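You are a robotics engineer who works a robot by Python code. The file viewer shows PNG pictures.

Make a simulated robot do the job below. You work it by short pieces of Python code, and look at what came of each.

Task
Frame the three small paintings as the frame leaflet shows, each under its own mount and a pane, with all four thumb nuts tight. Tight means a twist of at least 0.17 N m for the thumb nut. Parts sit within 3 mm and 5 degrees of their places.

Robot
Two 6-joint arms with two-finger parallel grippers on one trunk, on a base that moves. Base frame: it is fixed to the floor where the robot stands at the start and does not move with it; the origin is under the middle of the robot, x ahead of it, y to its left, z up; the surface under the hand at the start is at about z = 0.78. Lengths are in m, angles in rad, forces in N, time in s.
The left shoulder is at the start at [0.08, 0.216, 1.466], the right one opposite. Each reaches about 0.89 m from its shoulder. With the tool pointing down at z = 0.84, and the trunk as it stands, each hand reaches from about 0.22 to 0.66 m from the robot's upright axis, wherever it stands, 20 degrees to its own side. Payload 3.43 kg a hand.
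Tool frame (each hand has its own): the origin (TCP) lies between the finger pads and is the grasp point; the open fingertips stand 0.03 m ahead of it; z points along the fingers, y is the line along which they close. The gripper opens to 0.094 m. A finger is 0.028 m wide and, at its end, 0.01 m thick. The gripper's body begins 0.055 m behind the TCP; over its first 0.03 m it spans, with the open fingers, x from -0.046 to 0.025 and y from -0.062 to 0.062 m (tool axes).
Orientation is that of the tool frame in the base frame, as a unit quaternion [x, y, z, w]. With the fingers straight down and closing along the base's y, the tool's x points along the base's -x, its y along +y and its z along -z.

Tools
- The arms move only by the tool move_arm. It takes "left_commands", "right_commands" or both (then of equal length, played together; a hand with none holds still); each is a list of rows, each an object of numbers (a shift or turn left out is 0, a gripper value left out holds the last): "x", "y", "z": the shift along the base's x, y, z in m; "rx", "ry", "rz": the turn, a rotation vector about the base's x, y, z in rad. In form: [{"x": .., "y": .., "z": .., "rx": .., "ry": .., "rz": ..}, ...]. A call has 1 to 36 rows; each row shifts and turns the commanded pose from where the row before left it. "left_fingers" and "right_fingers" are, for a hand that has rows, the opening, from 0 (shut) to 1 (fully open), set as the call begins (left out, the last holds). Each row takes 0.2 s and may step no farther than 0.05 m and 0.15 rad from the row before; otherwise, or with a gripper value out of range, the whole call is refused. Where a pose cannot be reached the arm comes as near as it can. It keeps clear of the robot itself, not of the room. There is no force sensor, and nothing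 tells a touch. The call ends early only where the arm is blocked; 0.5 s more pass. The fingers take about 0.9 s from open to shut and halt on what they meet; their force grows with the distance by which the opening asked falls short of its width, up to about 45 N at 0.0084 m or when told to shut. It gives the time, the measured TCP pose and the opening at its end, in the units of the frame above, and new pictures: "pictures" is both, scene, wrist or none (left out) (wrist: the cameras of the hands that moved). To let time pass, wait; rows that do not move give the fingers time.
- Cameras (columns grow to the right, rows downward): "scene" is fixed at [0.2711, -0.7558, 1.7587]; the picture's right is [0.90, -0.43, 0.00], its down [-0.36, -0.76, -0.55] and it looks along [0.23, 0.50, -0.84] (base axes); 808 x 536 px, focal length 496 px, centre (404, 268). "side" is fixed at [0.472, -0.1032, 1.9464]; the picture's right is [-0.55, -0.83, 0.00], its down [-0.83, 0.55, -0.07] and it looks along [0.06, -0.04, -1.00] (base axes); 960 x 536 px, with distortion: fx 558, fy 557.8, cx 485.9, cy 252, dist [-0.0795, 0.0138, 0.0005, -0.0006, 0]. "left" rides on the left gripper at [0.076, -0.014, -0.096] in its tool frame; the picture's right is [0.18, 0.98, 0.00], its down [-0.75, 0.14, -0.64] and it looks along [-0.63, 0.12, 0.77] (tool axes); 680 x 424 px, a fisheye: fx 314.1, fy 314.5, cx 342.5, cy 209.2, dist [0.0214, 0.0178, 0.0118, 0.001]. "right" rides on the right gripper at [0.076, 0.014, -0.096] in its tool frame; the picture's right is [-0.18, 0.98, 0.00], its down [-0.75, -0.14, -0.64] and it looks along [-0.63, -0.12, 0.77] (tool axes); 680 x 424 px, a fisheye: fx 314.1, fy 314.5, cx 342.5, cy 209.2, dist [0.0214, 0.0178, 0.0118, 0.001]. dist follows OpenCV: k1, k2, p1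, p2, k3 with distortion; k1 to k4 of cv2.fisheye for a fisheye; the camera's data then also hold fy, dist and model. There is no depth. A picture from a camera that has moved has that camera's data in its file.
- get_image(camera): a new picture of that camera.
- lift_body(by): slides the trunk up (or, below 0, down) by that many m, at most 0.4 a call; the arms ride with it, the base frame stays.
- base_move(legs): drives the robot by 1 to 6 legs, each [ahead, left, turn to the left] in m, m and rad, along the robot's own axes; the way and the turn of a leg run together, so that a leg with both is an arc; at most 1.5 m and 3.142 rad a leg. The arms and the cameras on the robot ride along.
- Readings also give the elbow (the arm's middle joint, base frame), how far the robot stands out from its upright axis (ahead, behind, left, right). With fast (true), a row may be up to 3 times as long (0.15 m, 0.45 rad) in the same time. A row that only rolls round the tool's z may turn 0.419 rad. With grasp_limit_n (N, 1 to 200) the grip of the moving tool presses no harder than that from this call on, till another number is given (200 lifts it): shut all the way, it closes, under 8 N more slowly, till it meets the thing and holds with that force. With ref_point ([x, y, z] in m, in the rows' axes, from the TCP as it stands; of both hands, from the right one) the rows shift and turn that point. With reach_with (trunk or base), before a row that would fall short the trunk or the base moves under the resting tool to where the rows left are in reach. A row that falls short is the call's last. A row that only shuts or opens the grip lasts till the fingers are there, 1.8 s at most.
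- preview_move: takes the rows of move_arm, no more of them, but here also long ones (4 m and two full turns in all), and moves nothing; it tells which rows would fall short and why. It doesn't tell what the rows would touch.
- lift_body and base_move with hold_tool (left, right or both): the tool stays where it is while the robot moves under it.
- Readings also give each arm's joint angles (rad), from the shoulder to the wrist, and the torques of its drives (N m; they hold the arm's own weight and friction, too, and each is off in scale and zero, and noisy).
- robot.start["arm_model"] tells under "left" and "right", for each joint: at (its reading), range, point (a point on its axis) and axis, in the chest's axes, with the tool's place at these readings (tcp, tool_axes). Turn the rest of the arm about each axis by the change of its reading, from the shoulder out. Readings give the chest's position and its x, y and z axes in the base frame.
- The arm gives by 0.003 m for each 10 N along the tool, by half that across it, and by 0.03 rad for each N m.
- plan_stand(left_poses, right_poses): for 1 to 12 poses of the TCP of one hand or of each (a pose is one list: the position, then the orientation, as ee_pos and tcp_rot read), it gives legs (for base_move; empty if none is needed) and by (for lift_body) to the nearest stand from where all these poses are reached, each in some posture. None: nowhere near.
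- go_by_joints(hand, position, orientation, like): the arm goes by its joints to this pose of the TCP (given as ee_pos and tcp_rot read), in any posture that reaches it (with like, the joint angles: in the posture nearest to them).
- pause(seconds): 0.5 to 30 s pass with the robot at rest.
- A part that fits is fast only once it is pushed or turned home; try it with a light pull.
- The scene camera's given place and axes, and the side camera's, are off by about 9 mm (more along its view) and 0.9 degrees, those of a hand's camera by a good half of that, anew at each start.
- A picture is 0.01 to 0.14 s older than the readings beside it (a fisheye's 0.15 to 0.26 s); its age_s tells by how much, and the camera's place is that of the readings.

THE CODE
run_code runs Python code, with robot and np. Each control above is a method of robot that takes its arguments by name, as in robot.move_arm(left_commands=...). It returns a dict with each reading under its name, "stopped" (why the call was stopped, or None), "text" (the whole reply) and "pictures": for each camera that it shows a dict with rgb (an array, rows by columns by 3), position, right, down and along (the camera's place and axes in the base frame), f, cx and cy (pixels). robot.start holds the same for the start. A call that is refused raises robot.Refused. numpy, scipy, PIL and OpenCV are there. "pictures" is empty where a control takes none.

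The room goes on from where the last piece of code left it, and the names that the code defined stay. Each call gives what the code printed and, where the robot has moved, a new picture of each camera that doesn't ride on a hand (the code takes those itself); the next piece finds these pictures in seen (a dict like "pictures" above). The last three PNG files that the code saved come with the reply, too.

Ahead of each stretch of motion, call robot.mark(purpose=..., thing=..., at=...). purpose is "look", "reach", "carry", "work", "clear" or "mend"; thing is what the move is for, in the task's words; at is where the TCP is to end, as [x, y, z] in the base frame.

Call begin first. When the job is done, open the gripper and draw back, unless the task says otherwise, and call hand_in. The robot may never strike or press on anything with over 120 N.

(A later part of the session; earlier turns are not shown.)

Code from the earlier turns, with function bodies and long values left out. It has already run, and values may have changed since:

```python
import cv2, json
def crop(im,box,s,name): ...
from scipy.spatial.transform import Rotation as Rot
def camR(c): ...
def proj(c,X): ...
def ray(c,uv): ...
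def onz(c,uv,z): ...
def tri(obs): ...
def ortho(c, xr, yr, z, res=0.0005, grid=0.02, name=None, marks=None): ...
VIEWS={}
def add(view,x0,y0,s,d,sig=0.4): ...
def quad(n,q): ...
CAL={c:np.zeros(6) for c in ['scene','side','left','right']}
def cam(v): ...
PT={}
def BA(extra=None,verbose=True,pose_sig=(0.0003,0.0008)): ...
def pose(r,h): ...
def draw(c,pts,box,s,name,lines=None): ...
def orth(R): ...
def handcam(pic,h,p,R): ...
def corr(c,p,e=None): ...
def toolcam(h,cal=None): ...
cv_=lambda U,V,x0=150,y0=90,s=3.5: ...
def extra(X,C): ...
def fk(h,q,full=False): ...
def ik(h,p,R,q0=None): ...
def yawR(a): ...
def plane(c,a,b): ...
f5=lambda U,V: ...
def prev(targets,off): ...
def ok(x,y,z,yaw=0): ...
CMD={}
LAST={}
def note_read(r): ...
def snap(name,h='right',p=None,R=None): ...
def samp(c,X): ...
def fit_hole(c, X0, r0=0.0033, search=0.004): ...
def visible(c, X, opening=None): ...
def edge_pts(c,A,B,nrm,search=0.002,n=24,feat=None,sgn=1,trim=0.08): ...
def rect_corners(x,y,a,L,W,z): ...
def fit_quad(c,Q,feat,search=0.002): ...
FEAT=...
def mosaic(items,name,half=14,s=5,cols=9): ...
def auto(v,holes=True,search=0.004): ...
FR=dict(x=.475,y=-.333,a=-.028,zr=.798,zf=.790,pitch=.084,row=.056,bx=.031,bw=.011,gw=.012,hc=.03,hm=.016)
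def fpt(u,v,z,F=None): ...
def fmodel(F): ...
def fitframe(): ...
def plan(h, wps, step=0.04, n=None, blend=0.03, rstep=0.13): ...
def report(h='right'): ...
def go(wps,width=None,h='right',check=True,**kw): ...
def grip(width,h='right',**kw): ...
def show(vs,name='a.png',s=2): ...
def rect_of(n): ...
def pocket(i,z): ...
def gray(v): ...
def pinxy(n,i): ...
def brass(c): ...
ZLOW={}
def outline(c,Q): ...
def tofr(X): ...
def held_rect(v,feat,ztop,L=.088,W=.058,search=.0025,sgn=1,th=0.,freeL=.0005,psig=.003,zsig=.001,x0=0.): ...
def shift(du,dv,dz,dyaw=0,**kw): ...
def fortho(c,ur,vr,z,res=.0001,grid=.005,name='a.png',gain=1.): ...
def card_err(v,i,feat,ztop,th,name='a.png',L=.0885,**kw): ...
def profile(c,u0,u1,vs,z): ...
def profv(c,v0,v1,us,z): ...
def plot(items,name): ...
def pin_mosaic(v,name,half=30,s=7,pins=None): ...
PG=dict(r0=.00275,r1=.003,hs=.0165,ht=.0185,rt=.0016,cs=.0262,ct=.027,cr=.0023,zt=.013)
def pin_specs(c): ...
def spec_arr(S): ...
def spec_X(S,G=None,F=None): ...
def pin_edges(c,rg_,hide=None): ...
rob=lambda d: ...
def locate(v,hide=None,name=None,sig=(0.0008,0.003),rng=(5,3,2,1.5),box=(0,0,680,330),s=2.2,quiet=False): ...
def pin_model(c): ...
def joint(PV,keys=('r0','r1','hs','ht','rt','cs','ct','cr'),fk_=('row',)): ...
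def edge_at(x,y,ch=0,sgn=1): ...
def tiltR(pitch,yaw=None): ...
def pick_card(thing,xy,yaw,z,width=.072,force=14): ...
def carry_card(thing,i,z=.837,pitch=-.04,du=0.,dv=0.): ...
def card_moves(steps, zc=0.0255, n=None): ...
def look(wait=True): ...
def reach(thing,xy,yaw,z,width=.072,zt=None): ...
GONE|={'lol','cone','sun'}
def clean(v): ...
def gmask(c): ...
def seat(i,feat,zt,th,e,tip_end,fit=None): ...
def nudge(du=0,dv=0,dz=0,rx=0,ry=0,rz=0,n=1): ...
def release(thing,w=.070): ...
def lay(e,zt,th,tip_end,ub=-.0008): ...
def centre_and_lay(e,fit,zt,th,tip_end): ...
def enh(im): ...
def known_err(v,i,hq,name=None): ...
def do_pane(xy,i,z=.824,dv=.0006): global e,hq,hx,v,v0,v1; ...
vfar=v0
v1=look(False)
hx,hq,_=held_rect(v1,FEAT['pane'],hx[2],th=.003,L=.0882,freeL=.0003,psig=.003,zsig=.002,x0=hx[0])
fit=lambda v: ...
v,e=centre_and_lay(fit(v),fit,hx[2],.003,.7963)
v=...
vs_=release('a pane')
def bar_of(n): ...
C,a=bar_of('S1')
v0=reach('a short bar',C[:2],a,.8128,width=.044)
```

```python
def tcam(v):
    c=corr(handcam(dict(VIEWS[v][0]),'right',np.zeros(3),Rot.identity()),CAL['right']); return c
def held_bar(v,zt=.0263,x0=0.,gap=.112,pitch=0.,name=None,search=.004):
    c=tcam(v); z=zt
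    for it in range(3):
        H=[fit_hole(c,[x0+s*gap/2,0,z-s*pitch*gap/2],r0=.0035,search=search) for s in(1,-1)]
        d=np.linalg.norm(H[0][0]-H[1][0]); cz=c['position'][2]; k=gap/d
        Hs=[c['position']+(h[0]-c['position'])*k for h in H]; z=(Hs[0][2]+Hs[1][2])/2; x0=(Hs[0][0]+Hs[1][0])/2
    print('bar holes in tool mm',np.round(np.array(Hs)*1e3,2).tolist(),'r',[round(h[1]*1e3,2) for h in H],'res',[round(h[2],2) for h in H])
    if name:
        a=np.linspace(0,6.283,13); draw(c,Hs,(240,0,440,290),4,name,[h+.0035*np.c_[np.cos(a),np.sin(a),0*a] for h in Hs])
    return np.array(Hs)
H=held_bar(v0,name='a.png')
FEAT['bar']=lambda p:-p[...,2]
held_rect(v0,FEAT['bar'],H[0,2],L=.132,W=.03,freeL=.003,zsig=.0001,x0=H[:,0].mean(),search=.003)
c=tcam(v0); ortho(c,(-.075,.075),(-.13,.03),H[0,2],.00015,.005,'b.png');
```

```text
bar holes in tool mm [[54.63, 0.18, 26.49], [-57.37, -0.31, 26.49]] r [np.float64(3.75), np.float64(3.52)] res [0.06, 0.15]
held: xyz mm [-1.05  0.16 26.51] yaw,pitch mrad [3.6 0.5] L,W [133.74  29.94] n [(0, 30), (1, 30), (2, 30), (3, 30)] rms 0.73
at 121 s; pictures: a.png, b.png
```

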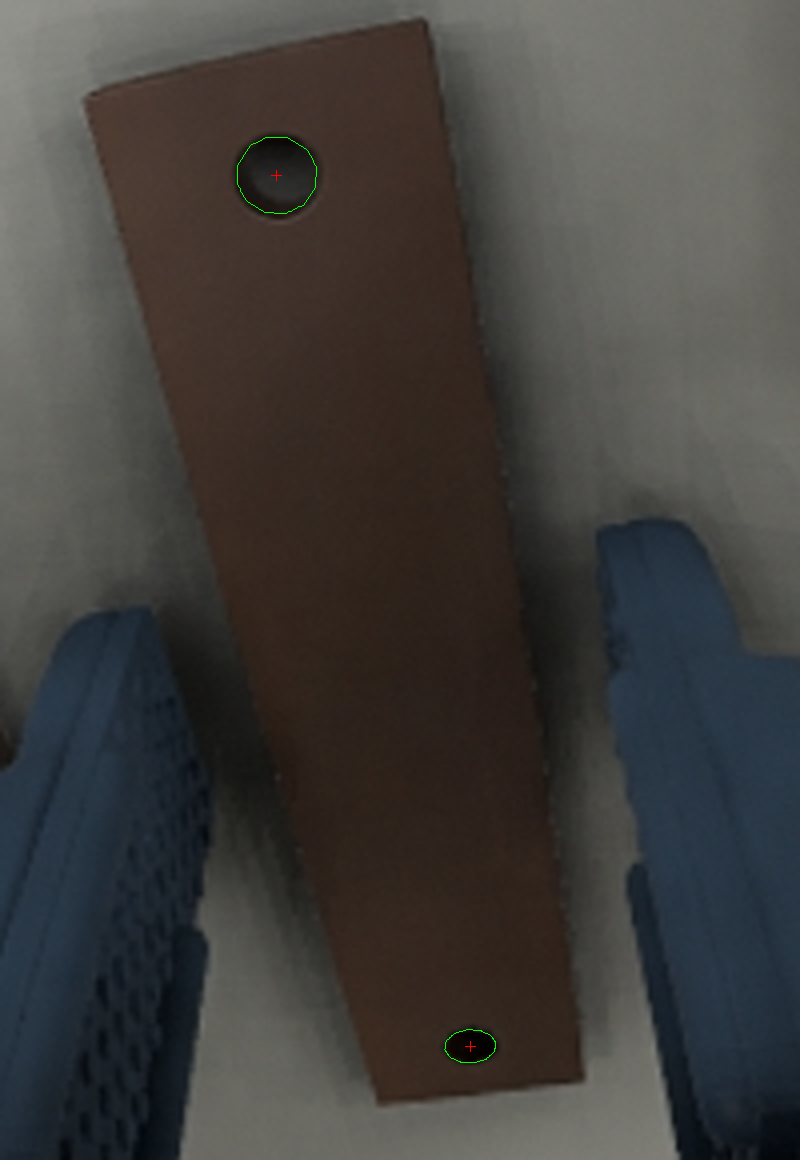

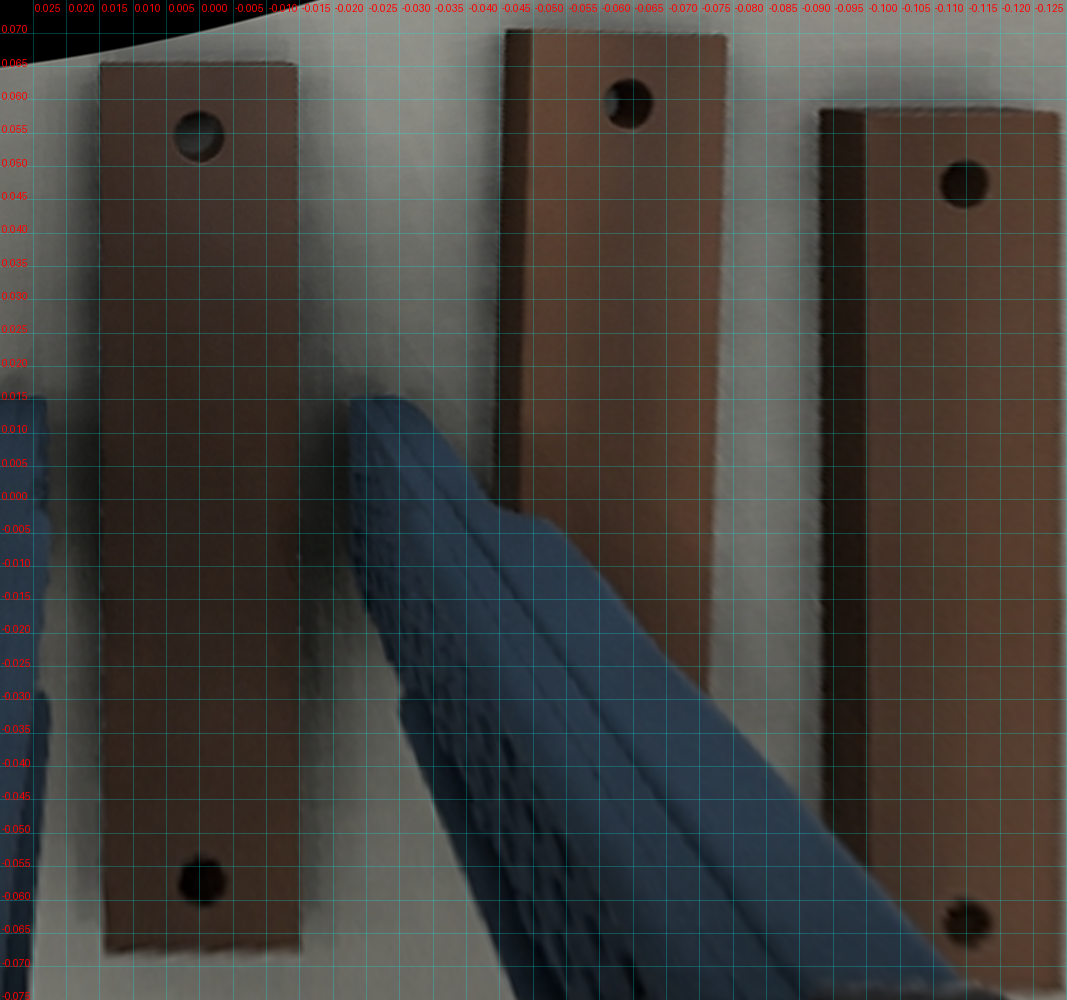

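```python
ZT=.876
def pin_top(i): return FR['zr']+(PG['ct'] if i in(0,3) else PG['ht'])
def bar_outline(H,W=.015,E=.011):
    d=(H[0]-H[1]); d/=np.linalg.norm(d); w=np.cross([0,0,1],d)
    Q=np.array([H[0]+d*E+w*W,H[0]+d*E-w*W,H[1]-d*E-w*W,H[1]-d*E+w*W]); c=toolcam('right')
    return cv2.convexHull(np.vstack([outline(c,Q),outline(c,Q+[0,0,.007])])).reshape(-1,2)
def bar_err(v,i,H,name=None):
    c=locate(v,bar_outline(H),name); tp,tR=c['tool']; Q=tofr(tp+tR.apply(H+[0,0,.007]))
    E=Q-np.array([[-.056,(1.5-i)*.084,0],[.056,(1.5-i)*.084,0]])
    print('holes off the pins (u,v, bottom z): near',np.round(E[0]*1e3,2),'far',np.round(E[1]*1e3,2))
    return np.array([E[:,0].mean(),E[:,1].mean(),E[:,2].mean(),(E[1,1]-E[0,1])/.112])
def carry_bar(i,H):
    p=CMD['right'][0]; t=fpt(H[:,0].mean()+.0005,(1.5-i)*.084+.0008,pin_top(i)+.0045+H[0,2]+.007)
    robot.mark(purpose='carry',thing='a short bar',at=[t[0],t[1],.832])
    go([([p[0],p[1],ZT],None),([t[0],t[1],ZT],tiltR(0)),(t,None)]); return look()
grip(0,grasp_limit_n=25); assert .026<LAST['right_opening']<.031
v1=look(False); H=held_bar(v1,H[0,2],H[:,0].mean()); GONE.add('S1')
v=carry_bar(0,H); H2=held_bar(v,H[0,2],H[:,0].mean(),search=.001)
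e=bar_err(v,0,H,'a.png')
```

```text
t 122.8 right at [ 0.5698 -0.5431  0.8125] err mm [-2.5  1.1 -0.3] mrad [-2.1 -4.   2.8] open 0.0287 chest z 1.3754 tq [-0.38, 13.22, 0.88, 6.79, -0.06, 0.09, 0.06]
bar holes in tool mm [[54.21, -0.27, 26.8], [-57.79, -0.38, 26.8]] r [np.float64(3.77), np.float64(3.56)] res [0.05, 0.16]
t 125.9 right at [ 0.4767 -0.2027  0.86  ] err mm [-1.6 -0.5 -2.9] mrad [-2.  2.  4.] open 0.0287 chest z 1.3753 tq [-0.24, 3.03, 0.84, 6.92, -0.04, 0.15, 0.07]
bar holes in tool mm [[54.14, -0.4, 26.88], [-57.86, -0.54, 26.88]] r [np.float64(3.76), np.float64(3.49)] res [0.33, 0.11]
r74 pins f1 f2 f3 n1 n2 n 232 mad 0.14 | tool-cmd mm [-1.   -1.28 -2.37] mrad [-1.3  3.1  4.1] sd [0.11 0.12 0.26 1.32 1.44 0.47]
holes off the pins (u,v, bottom z): near [ -0.57  -1.04 826.87] far [ -0.57  -0.7  826.52]
at 126 s; pictures: scene, side, a.png
```

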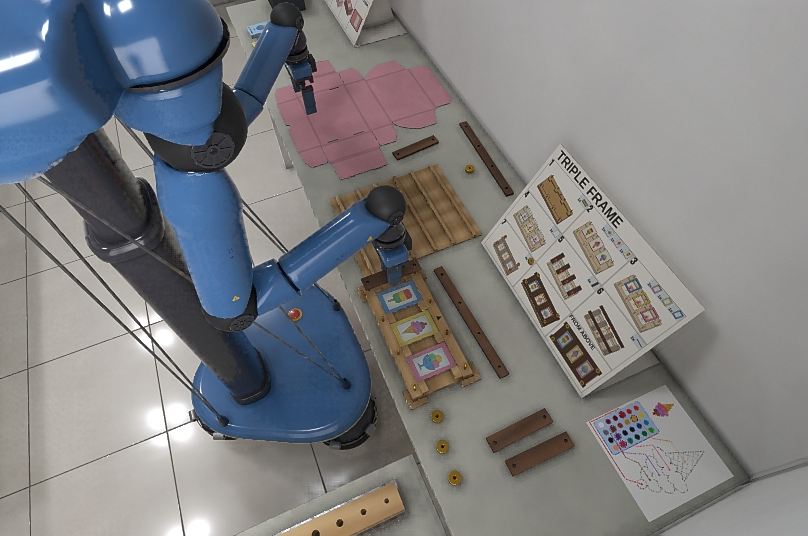

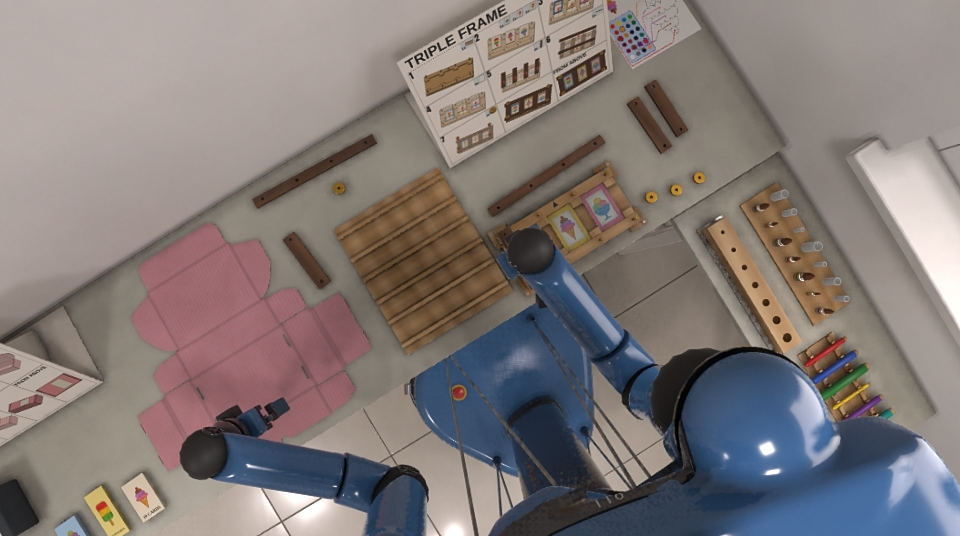

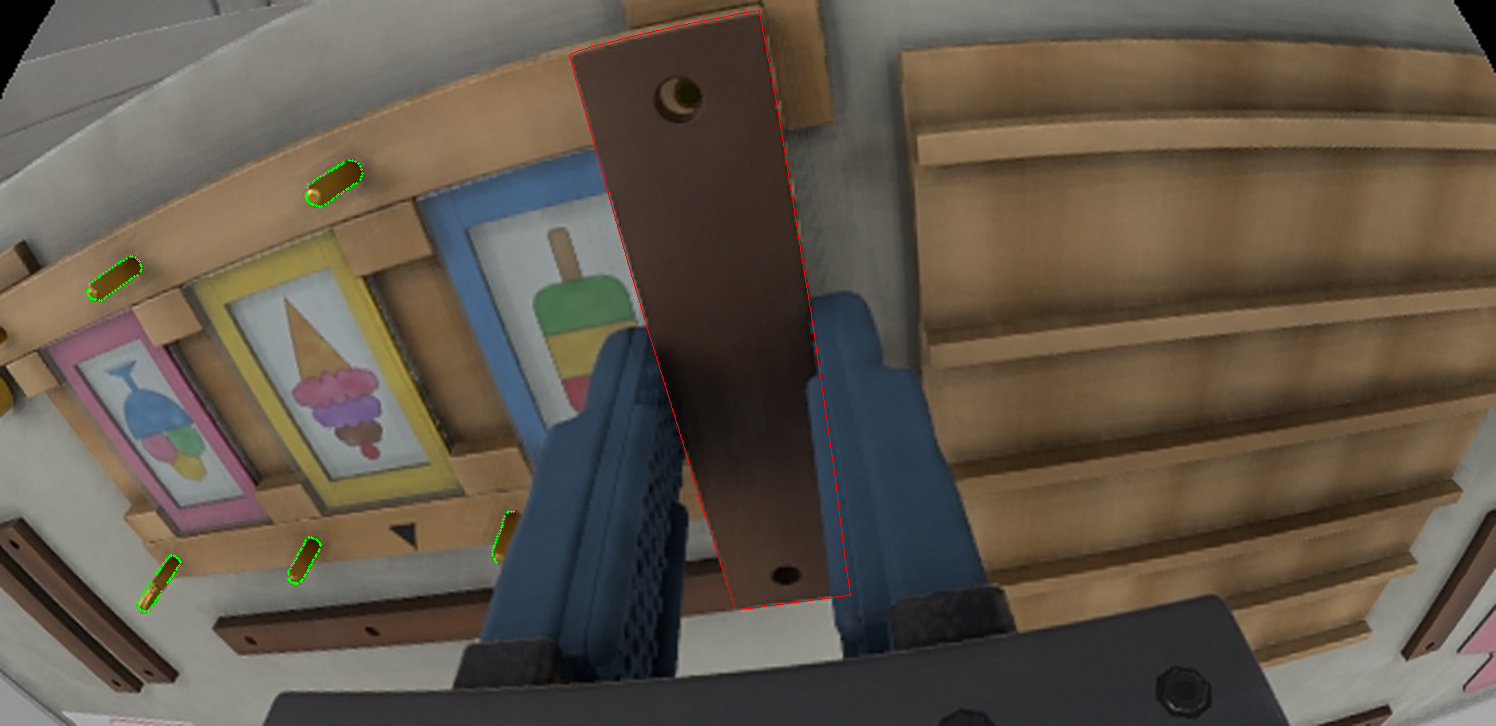

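```python
card_moves([(.0003,.0008,-.0005,0,0),(.0003,.0008,-.003,0,0),(.0003,.0008,-.0065,0,0)],zc=.03)
v=look(); H2=held_bar(v,H[0,2],H[:,0].mean(),search=.001); e=bar_err(v,0,H,'a.png')
```

```text
t 127.4 right at [ 0.4768 -0.2012  0.8557] err mm [-1.8  0.2 -0.7] mrad [-2.  2.  4.] open 0.0287 chest z 1.3753 tq [-0.37, 3.51, 0.75, 6.75, -0.04, 0.12, 0.09]
bar holes in tool mm [[54.15, -0.38, 26.92], [-57.85, -0.53, 26.92]] r [np.float64(3.78), np.float64(3.5)] res [0.42, 0.12]
r75 pins f1 f2 f3 n1 n2 n 236 mad 0.12 | tool-cmd mm [-0.53 -1.3  -1.11] mrad [-0.3  2.4  4.6] sd [0.1  0.11 0.23 1.21 1.34 0.47]
holes off the pins (u,v, bottom z): near [  0.23  -0.24 821.59] far [  0.23   0.15 821.32]
at 128 s; pictures: scene, side, a.png
```

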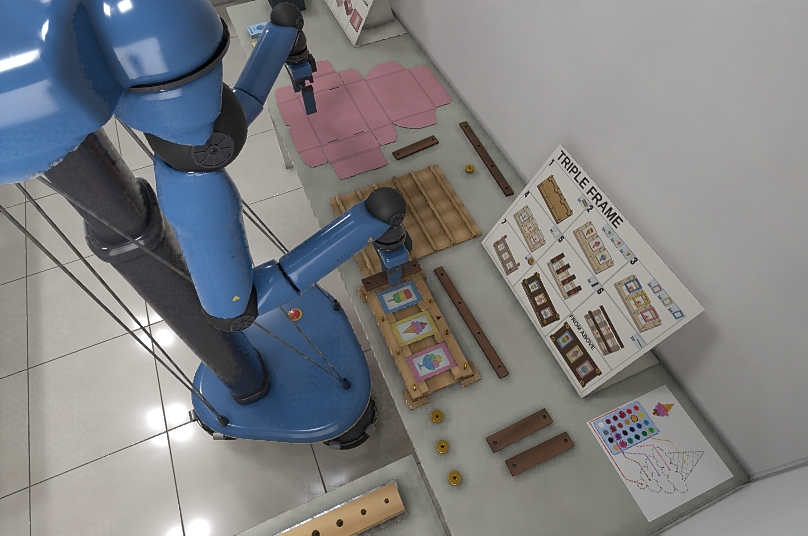

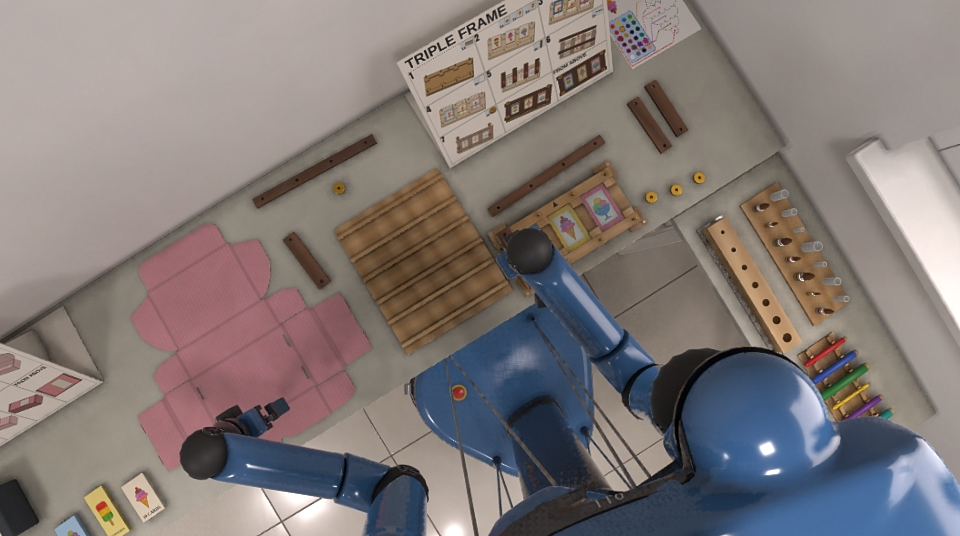

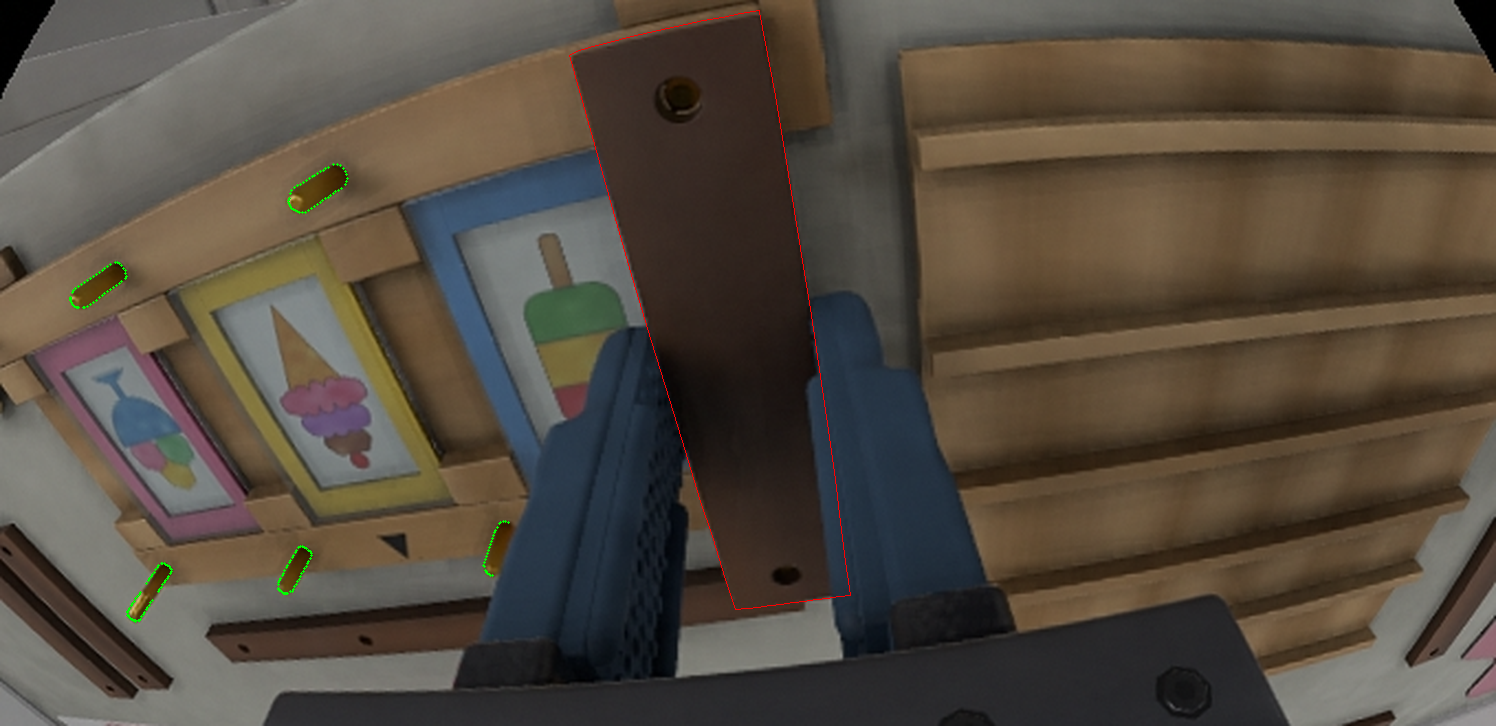

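```python
shift(0,0,FR['zr']-e[2]-.0003,0,n=4)
v=look(); e=bar_err(v,0,H,'a.png')
if e[2]<FR['zr']+.001:
    vs_=release('a short bar',.044); show([vs_],'b.png',2.2)
```

```text
t 128.9 right at [ 0.4771 -0.2025  0.833 ] err mm [-1.5 -1.1  0.2] mrad [-2.  0.  4.] open 0.0287 chest z 1.3754 tq [-0.15, 3.39, 0.74, 6.87, -0.02, -0.07, 0.04]
r76 pins f0 f1 f2 f3 n1 n2 n 246 mad 0.12 | tool-cmd mm [-0.42 -1.64 -0.34] mrad [-2.2 -2.1  3.8] sd [0.07 0.07 0.14 0.88 1.13 0.42]
holes off the pins (u,v, bottom z): near [  0.51  -0.6  798.51] far [  0.51  -0.29 798.76]
t 130.2 right at [ 0.4771 -0.2025  0.8327] err mm [-1.5 -1.1 -0.1] mrad [-2.  0.  4.] open 0.0437 chest z 1.3753 tq [-0.06, 3.79, 0.65, 6.94, -0.04, -0.01, 0.06]
at 130 s; pictures: scene, side, a.png, b.png
```

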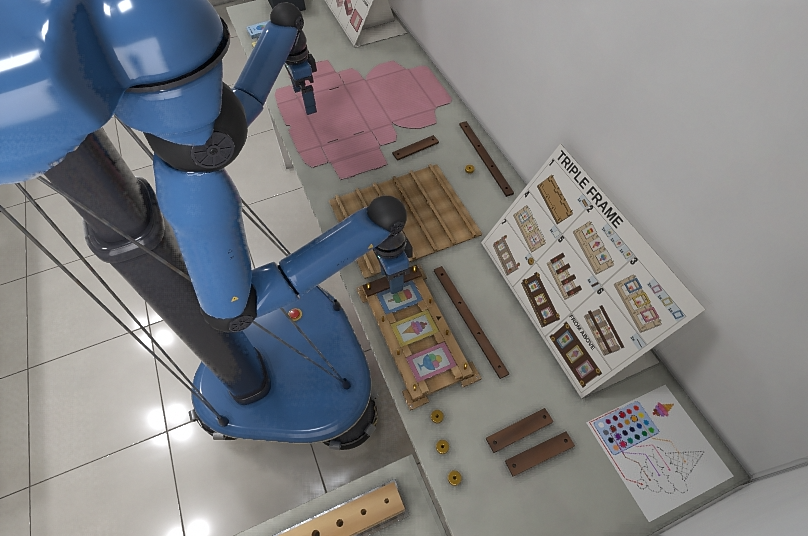

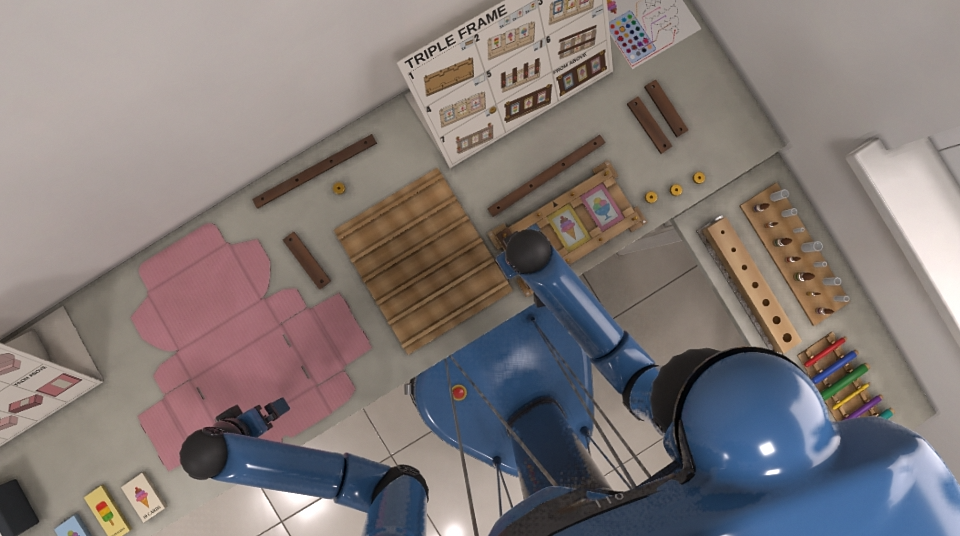

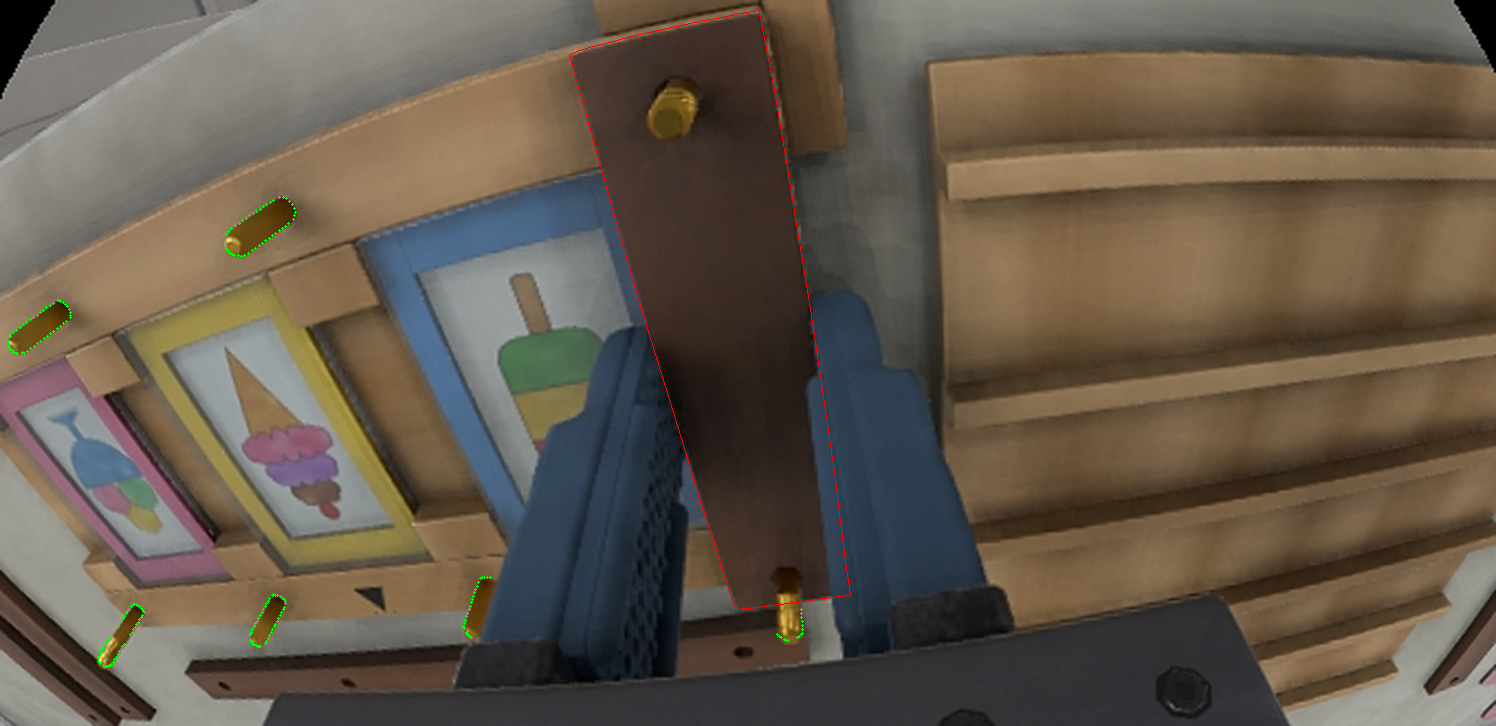

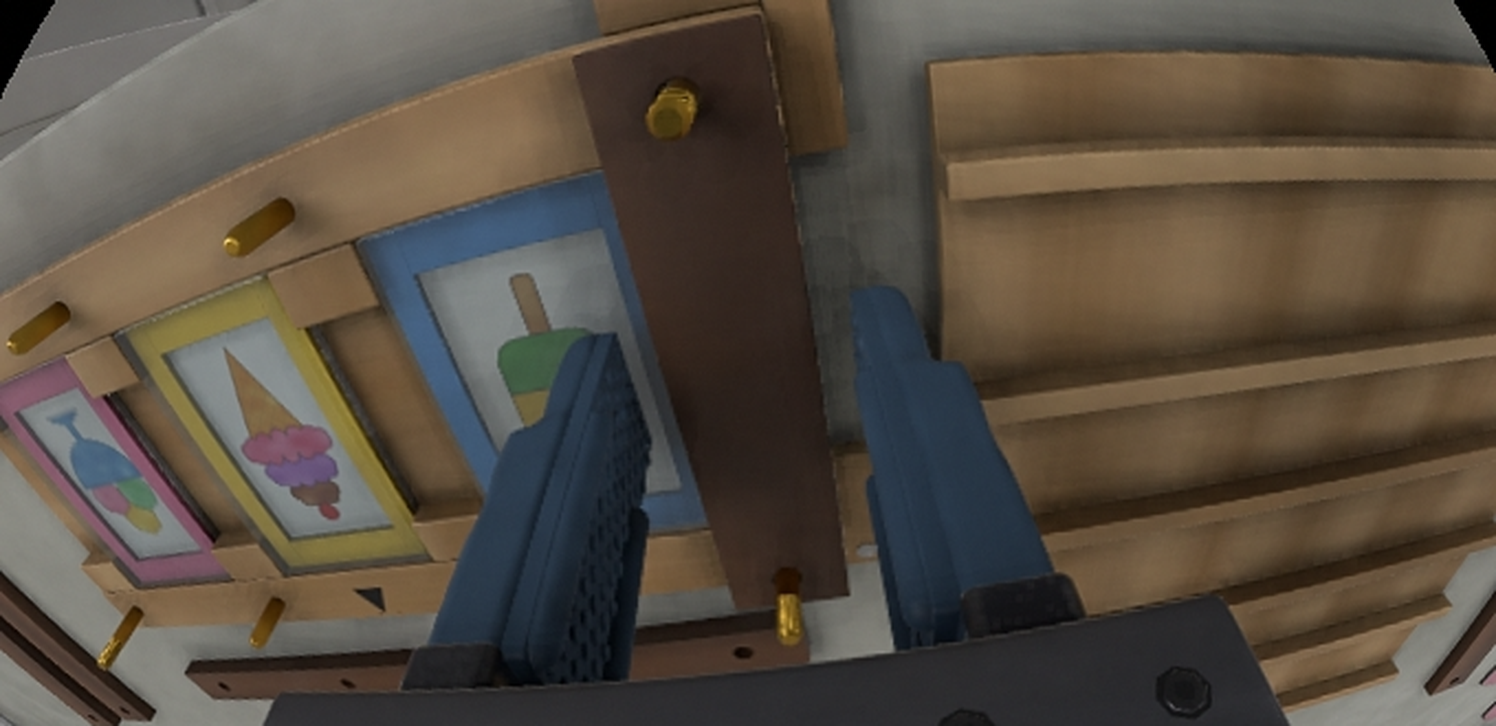

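```python
ZLOW[('n',0)]=FR['zr']+.007; ZLOW[('f',0)]=FR['zr']+.007
C,a=bar_of('S2'); v0=reach('a short bar',C[:2],a,.8128,width=.044)
H=held_bar(v0,name='b.png'); show([v0],'a.png')
```

```text
t 133.6 right at [ 0.5637 -0.6076  0.8108] err mm [-2.  -0.7 -2. ] mrad [-4.   6.   0.9] open 0.0437 chest z 1.3754 tq [-0.43, 14.88, 0.76, 7.08, -0.14, 0.01, 0.1]
bar holes in tool mm [[54.88, 1.21, 25.54], [-57.12, 0.44, 25.54]] r [np.float64(3.76), np.float64(3.51)] res [0.05, 0.21]
at 134 s; pictures: scene, side, b.png, a.png
```

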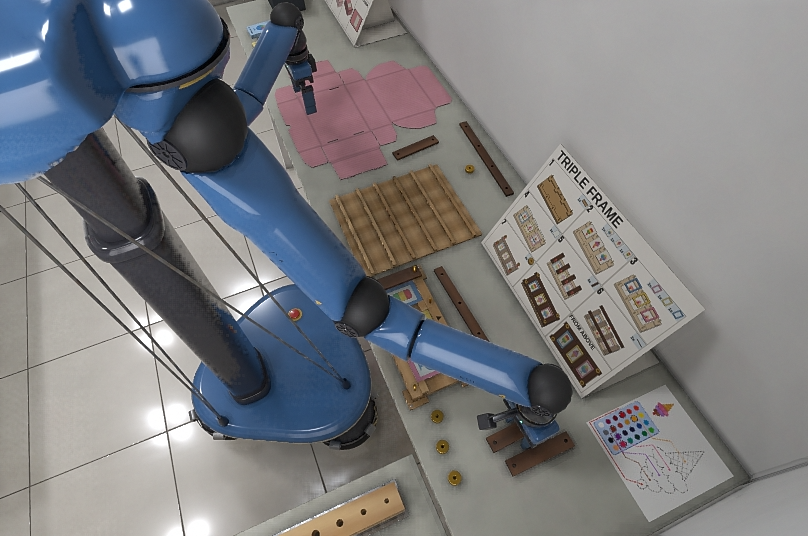

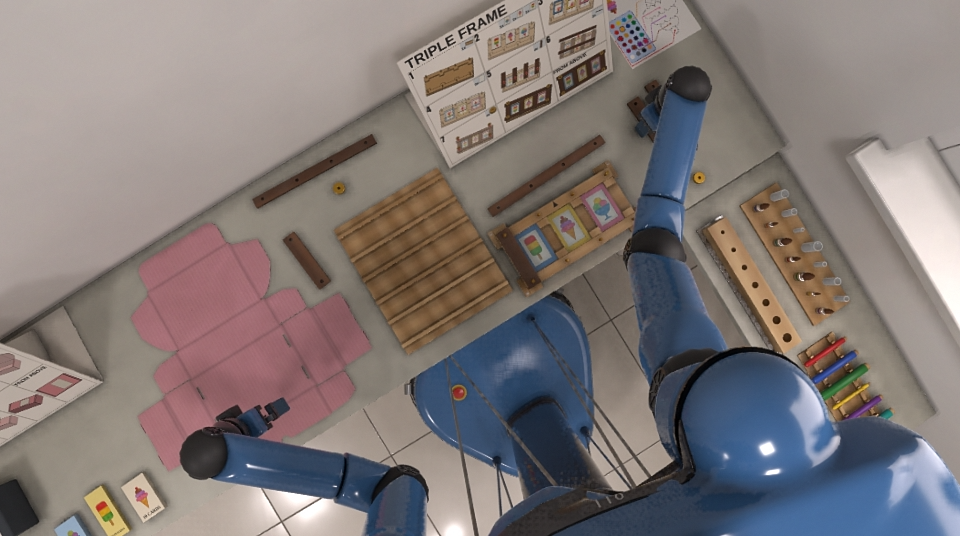

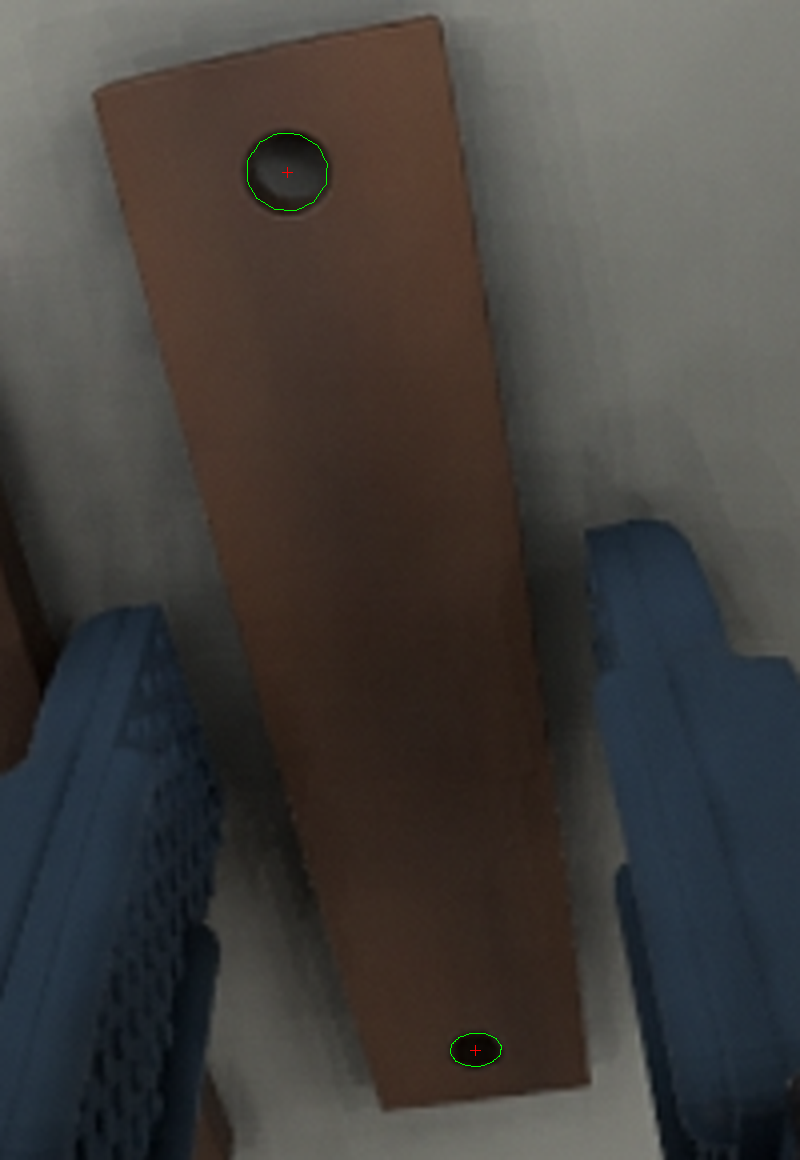

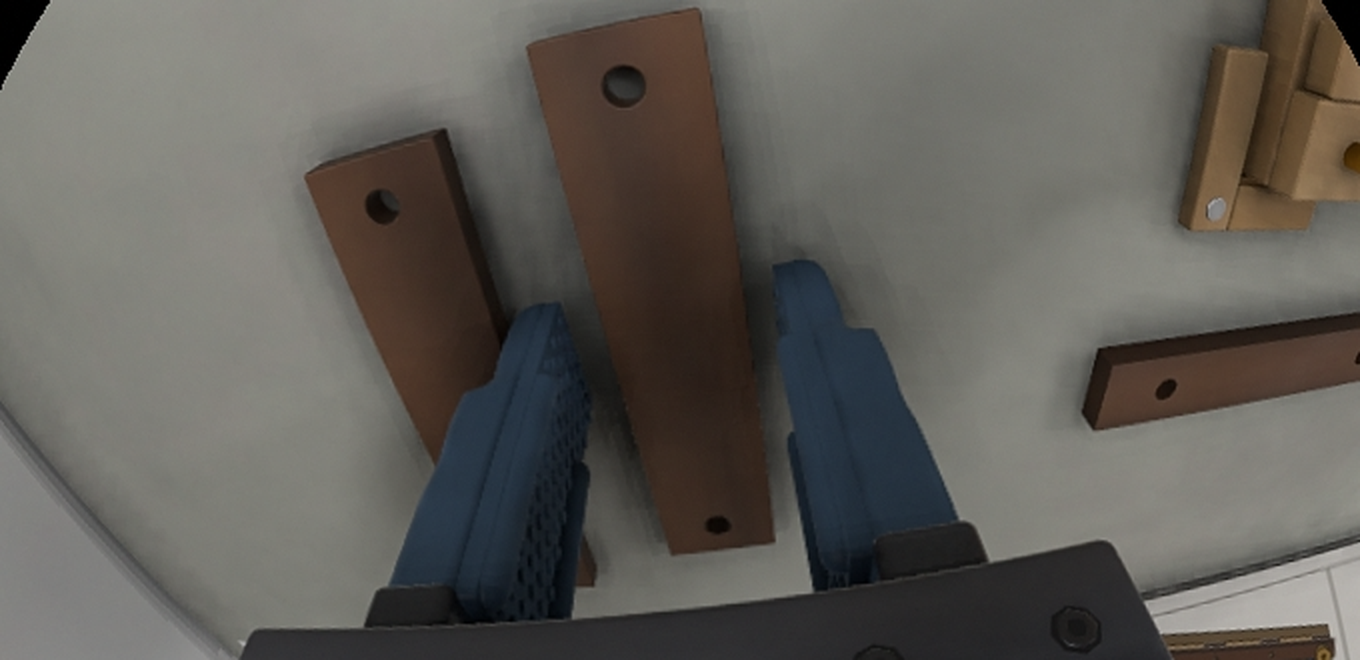

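```python
p,R=CMD['right']
go([(p+[0,0,.0008],R)],width=0,n=1,grasp_limit_n=25,check=False)
r=robot.pause(seconds=.8); note_read(r); report()
v1=look(False); H=held_bar(v1,H[0,2],H[:,0].mean())
```

```text
t 135.5 right at [ 0.5641 -0.6074  0.8111] err mm [-1.6 -0.5 -2.5] mrad [-4.   6.   0.9] open 0.0287 chest z 1.3753 tq [-0.05, 15.71, 0.75, 6.67, -0.02, 0.11, 0.04]
t 136.3 right at [ 0.5641 -0.6074  0.8111] err mm [-1.6 -0.5 -2.5] mrad [-4.   6.   0.9] open 0.0287 chest z 1.3753 tq [-0.2, 15.37, 0.75, 6.78, -0.09, 0.03, 0.07]
bar holes in tool mm [[54.98, -0.42, 25.58], [-57.02, -0.19, 25.58]] r [np.float64(3.75), np.float64(3.51)] res [0.05, 0.23]
at 136 s; pictures: scene, side
```

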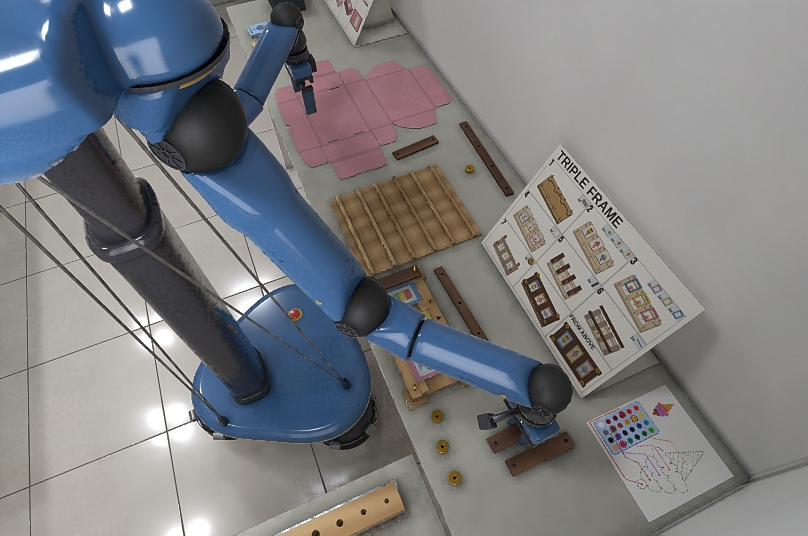

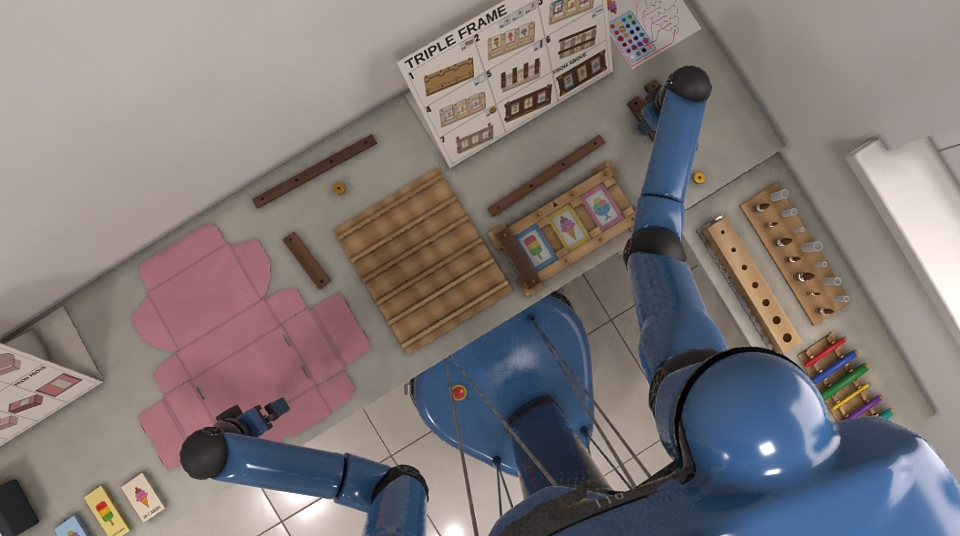

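```python
v=carry_bar(1,H); e=bar_err(v,1,H,'a.png'); print(e)
```

```text
t 139.4 right at [ 0.4751 -0.2867  0.8522] err mm [-1.4 -0.5 -0.7] mrad [0. 2. 2.] open 0.0287 chest z 1.3754 tq [0.18, 2.91, 0.65, 7.29, 0.06, 0.11, 0.03]
r80 pins f0 f2 f3 n0 n2 n3 n 236 mad 0.19 | tool-cmd mm [-0.85 -1.88 -1.56] mrad [ 0.5 -0.2  5.2] sd [0.06 0.09 0.09 0.83 1.17 0.36]
holes off the pins (u,v, bottom z): near [ -0.28  -1.8  818.73] far [ -0.28  -0.99 818.75]
[-0.0003 -0.0014  0.8187  0.0073]
at 140 s; pictures: scene, side, a.png
```

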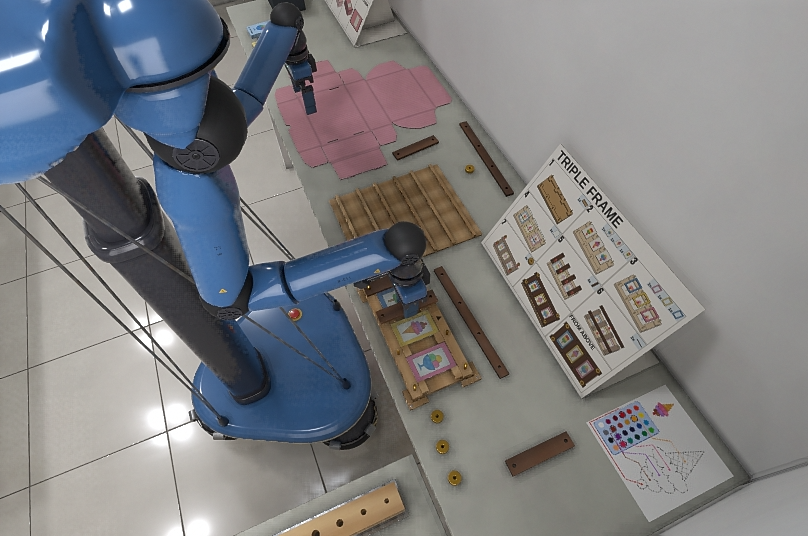

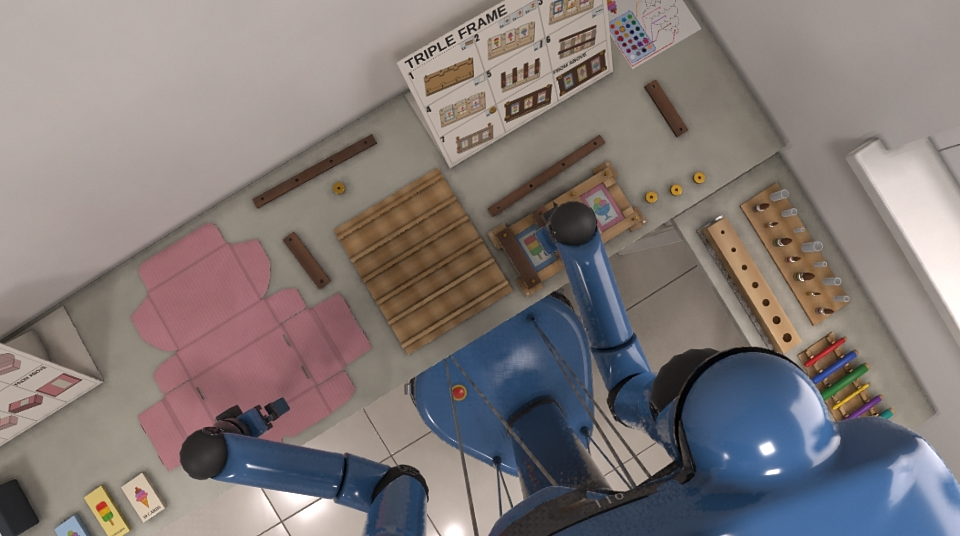

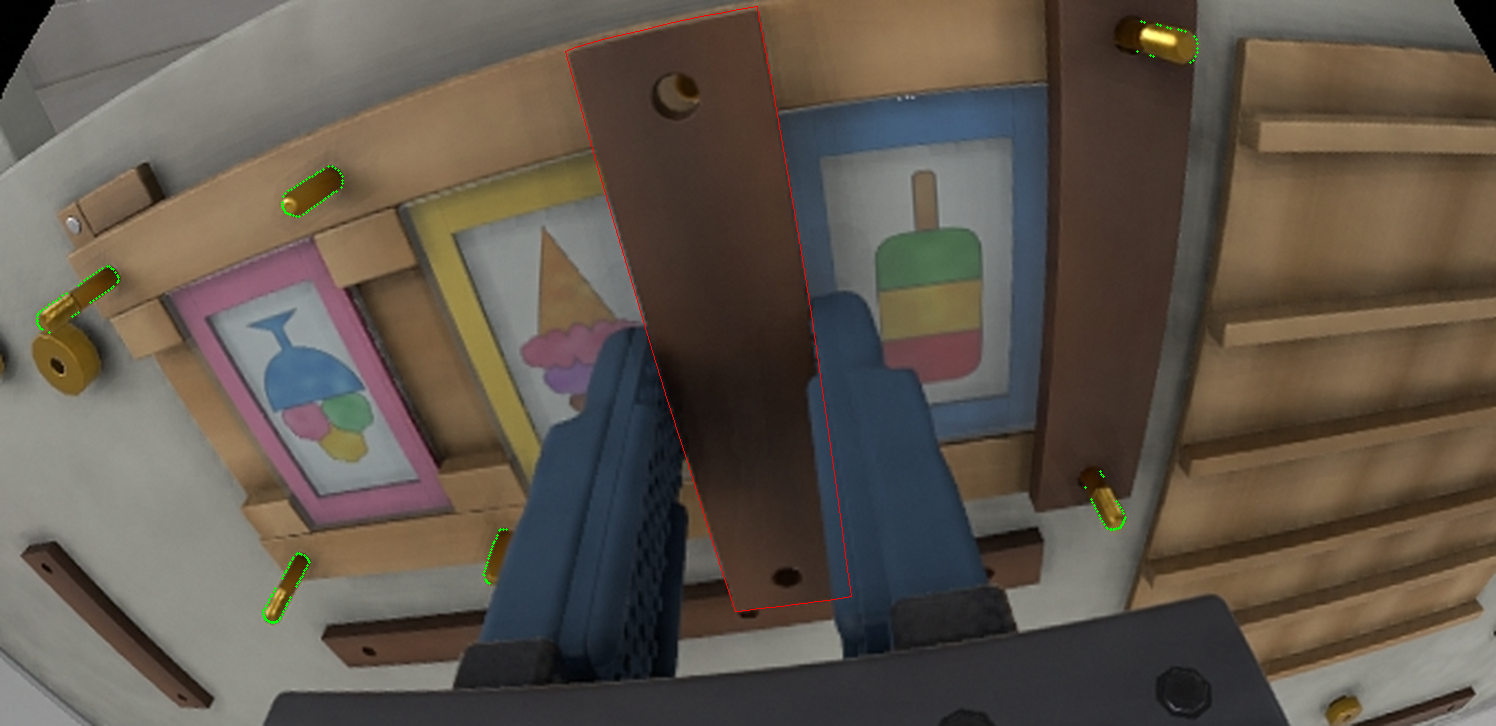

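```python
du,dv,dy=.0003,.0014,-.006
card_moves([(du,dv,-.0003,0,dy),(du,dv,-.002,0,dy),(du,dv,-.0055,0,dy)],zc=.03)
v=look(); e=bar_err(v,1,H,'a.png'); print(e); H2=held_bar(v,H[0,2],H[:,0].mean())
```

```text
t 140.7 right at [ 0.4744 -0.2849  0.8453] err mm [-2.5 -0.1 -2.1] mrad [-2.  2. -0.] open 0.0287 chest z 1.3754 tq [-0.48, 3.17, 0.82, 7.31, 0.08, 0.22, 0.1]
r81 pins f0 f2 f3 n0 n2 n3 n 244 mad 0.21 | tool-cmd mm [-0.47 -1.57 -1.56] mrad [1.  2.6 4.4] sd [0.05 0.08 0.08 0.78 1.09 0.33]
holes off the pins (u,v, bottom z): near [  0.29   0.31 813.38] far [  0.29   0.36 813.09]
[0.0003 0.0003 0.8132 0.0005]
bar holes in tool mm [[55.0, -0.47, 25.6], [-57.0, -0.31, 25.6]] r [np.float64(3.76), np.float64(3.51)] res [0.1, 0.14]
at 141 s; pictures: scene, side, a.png
```

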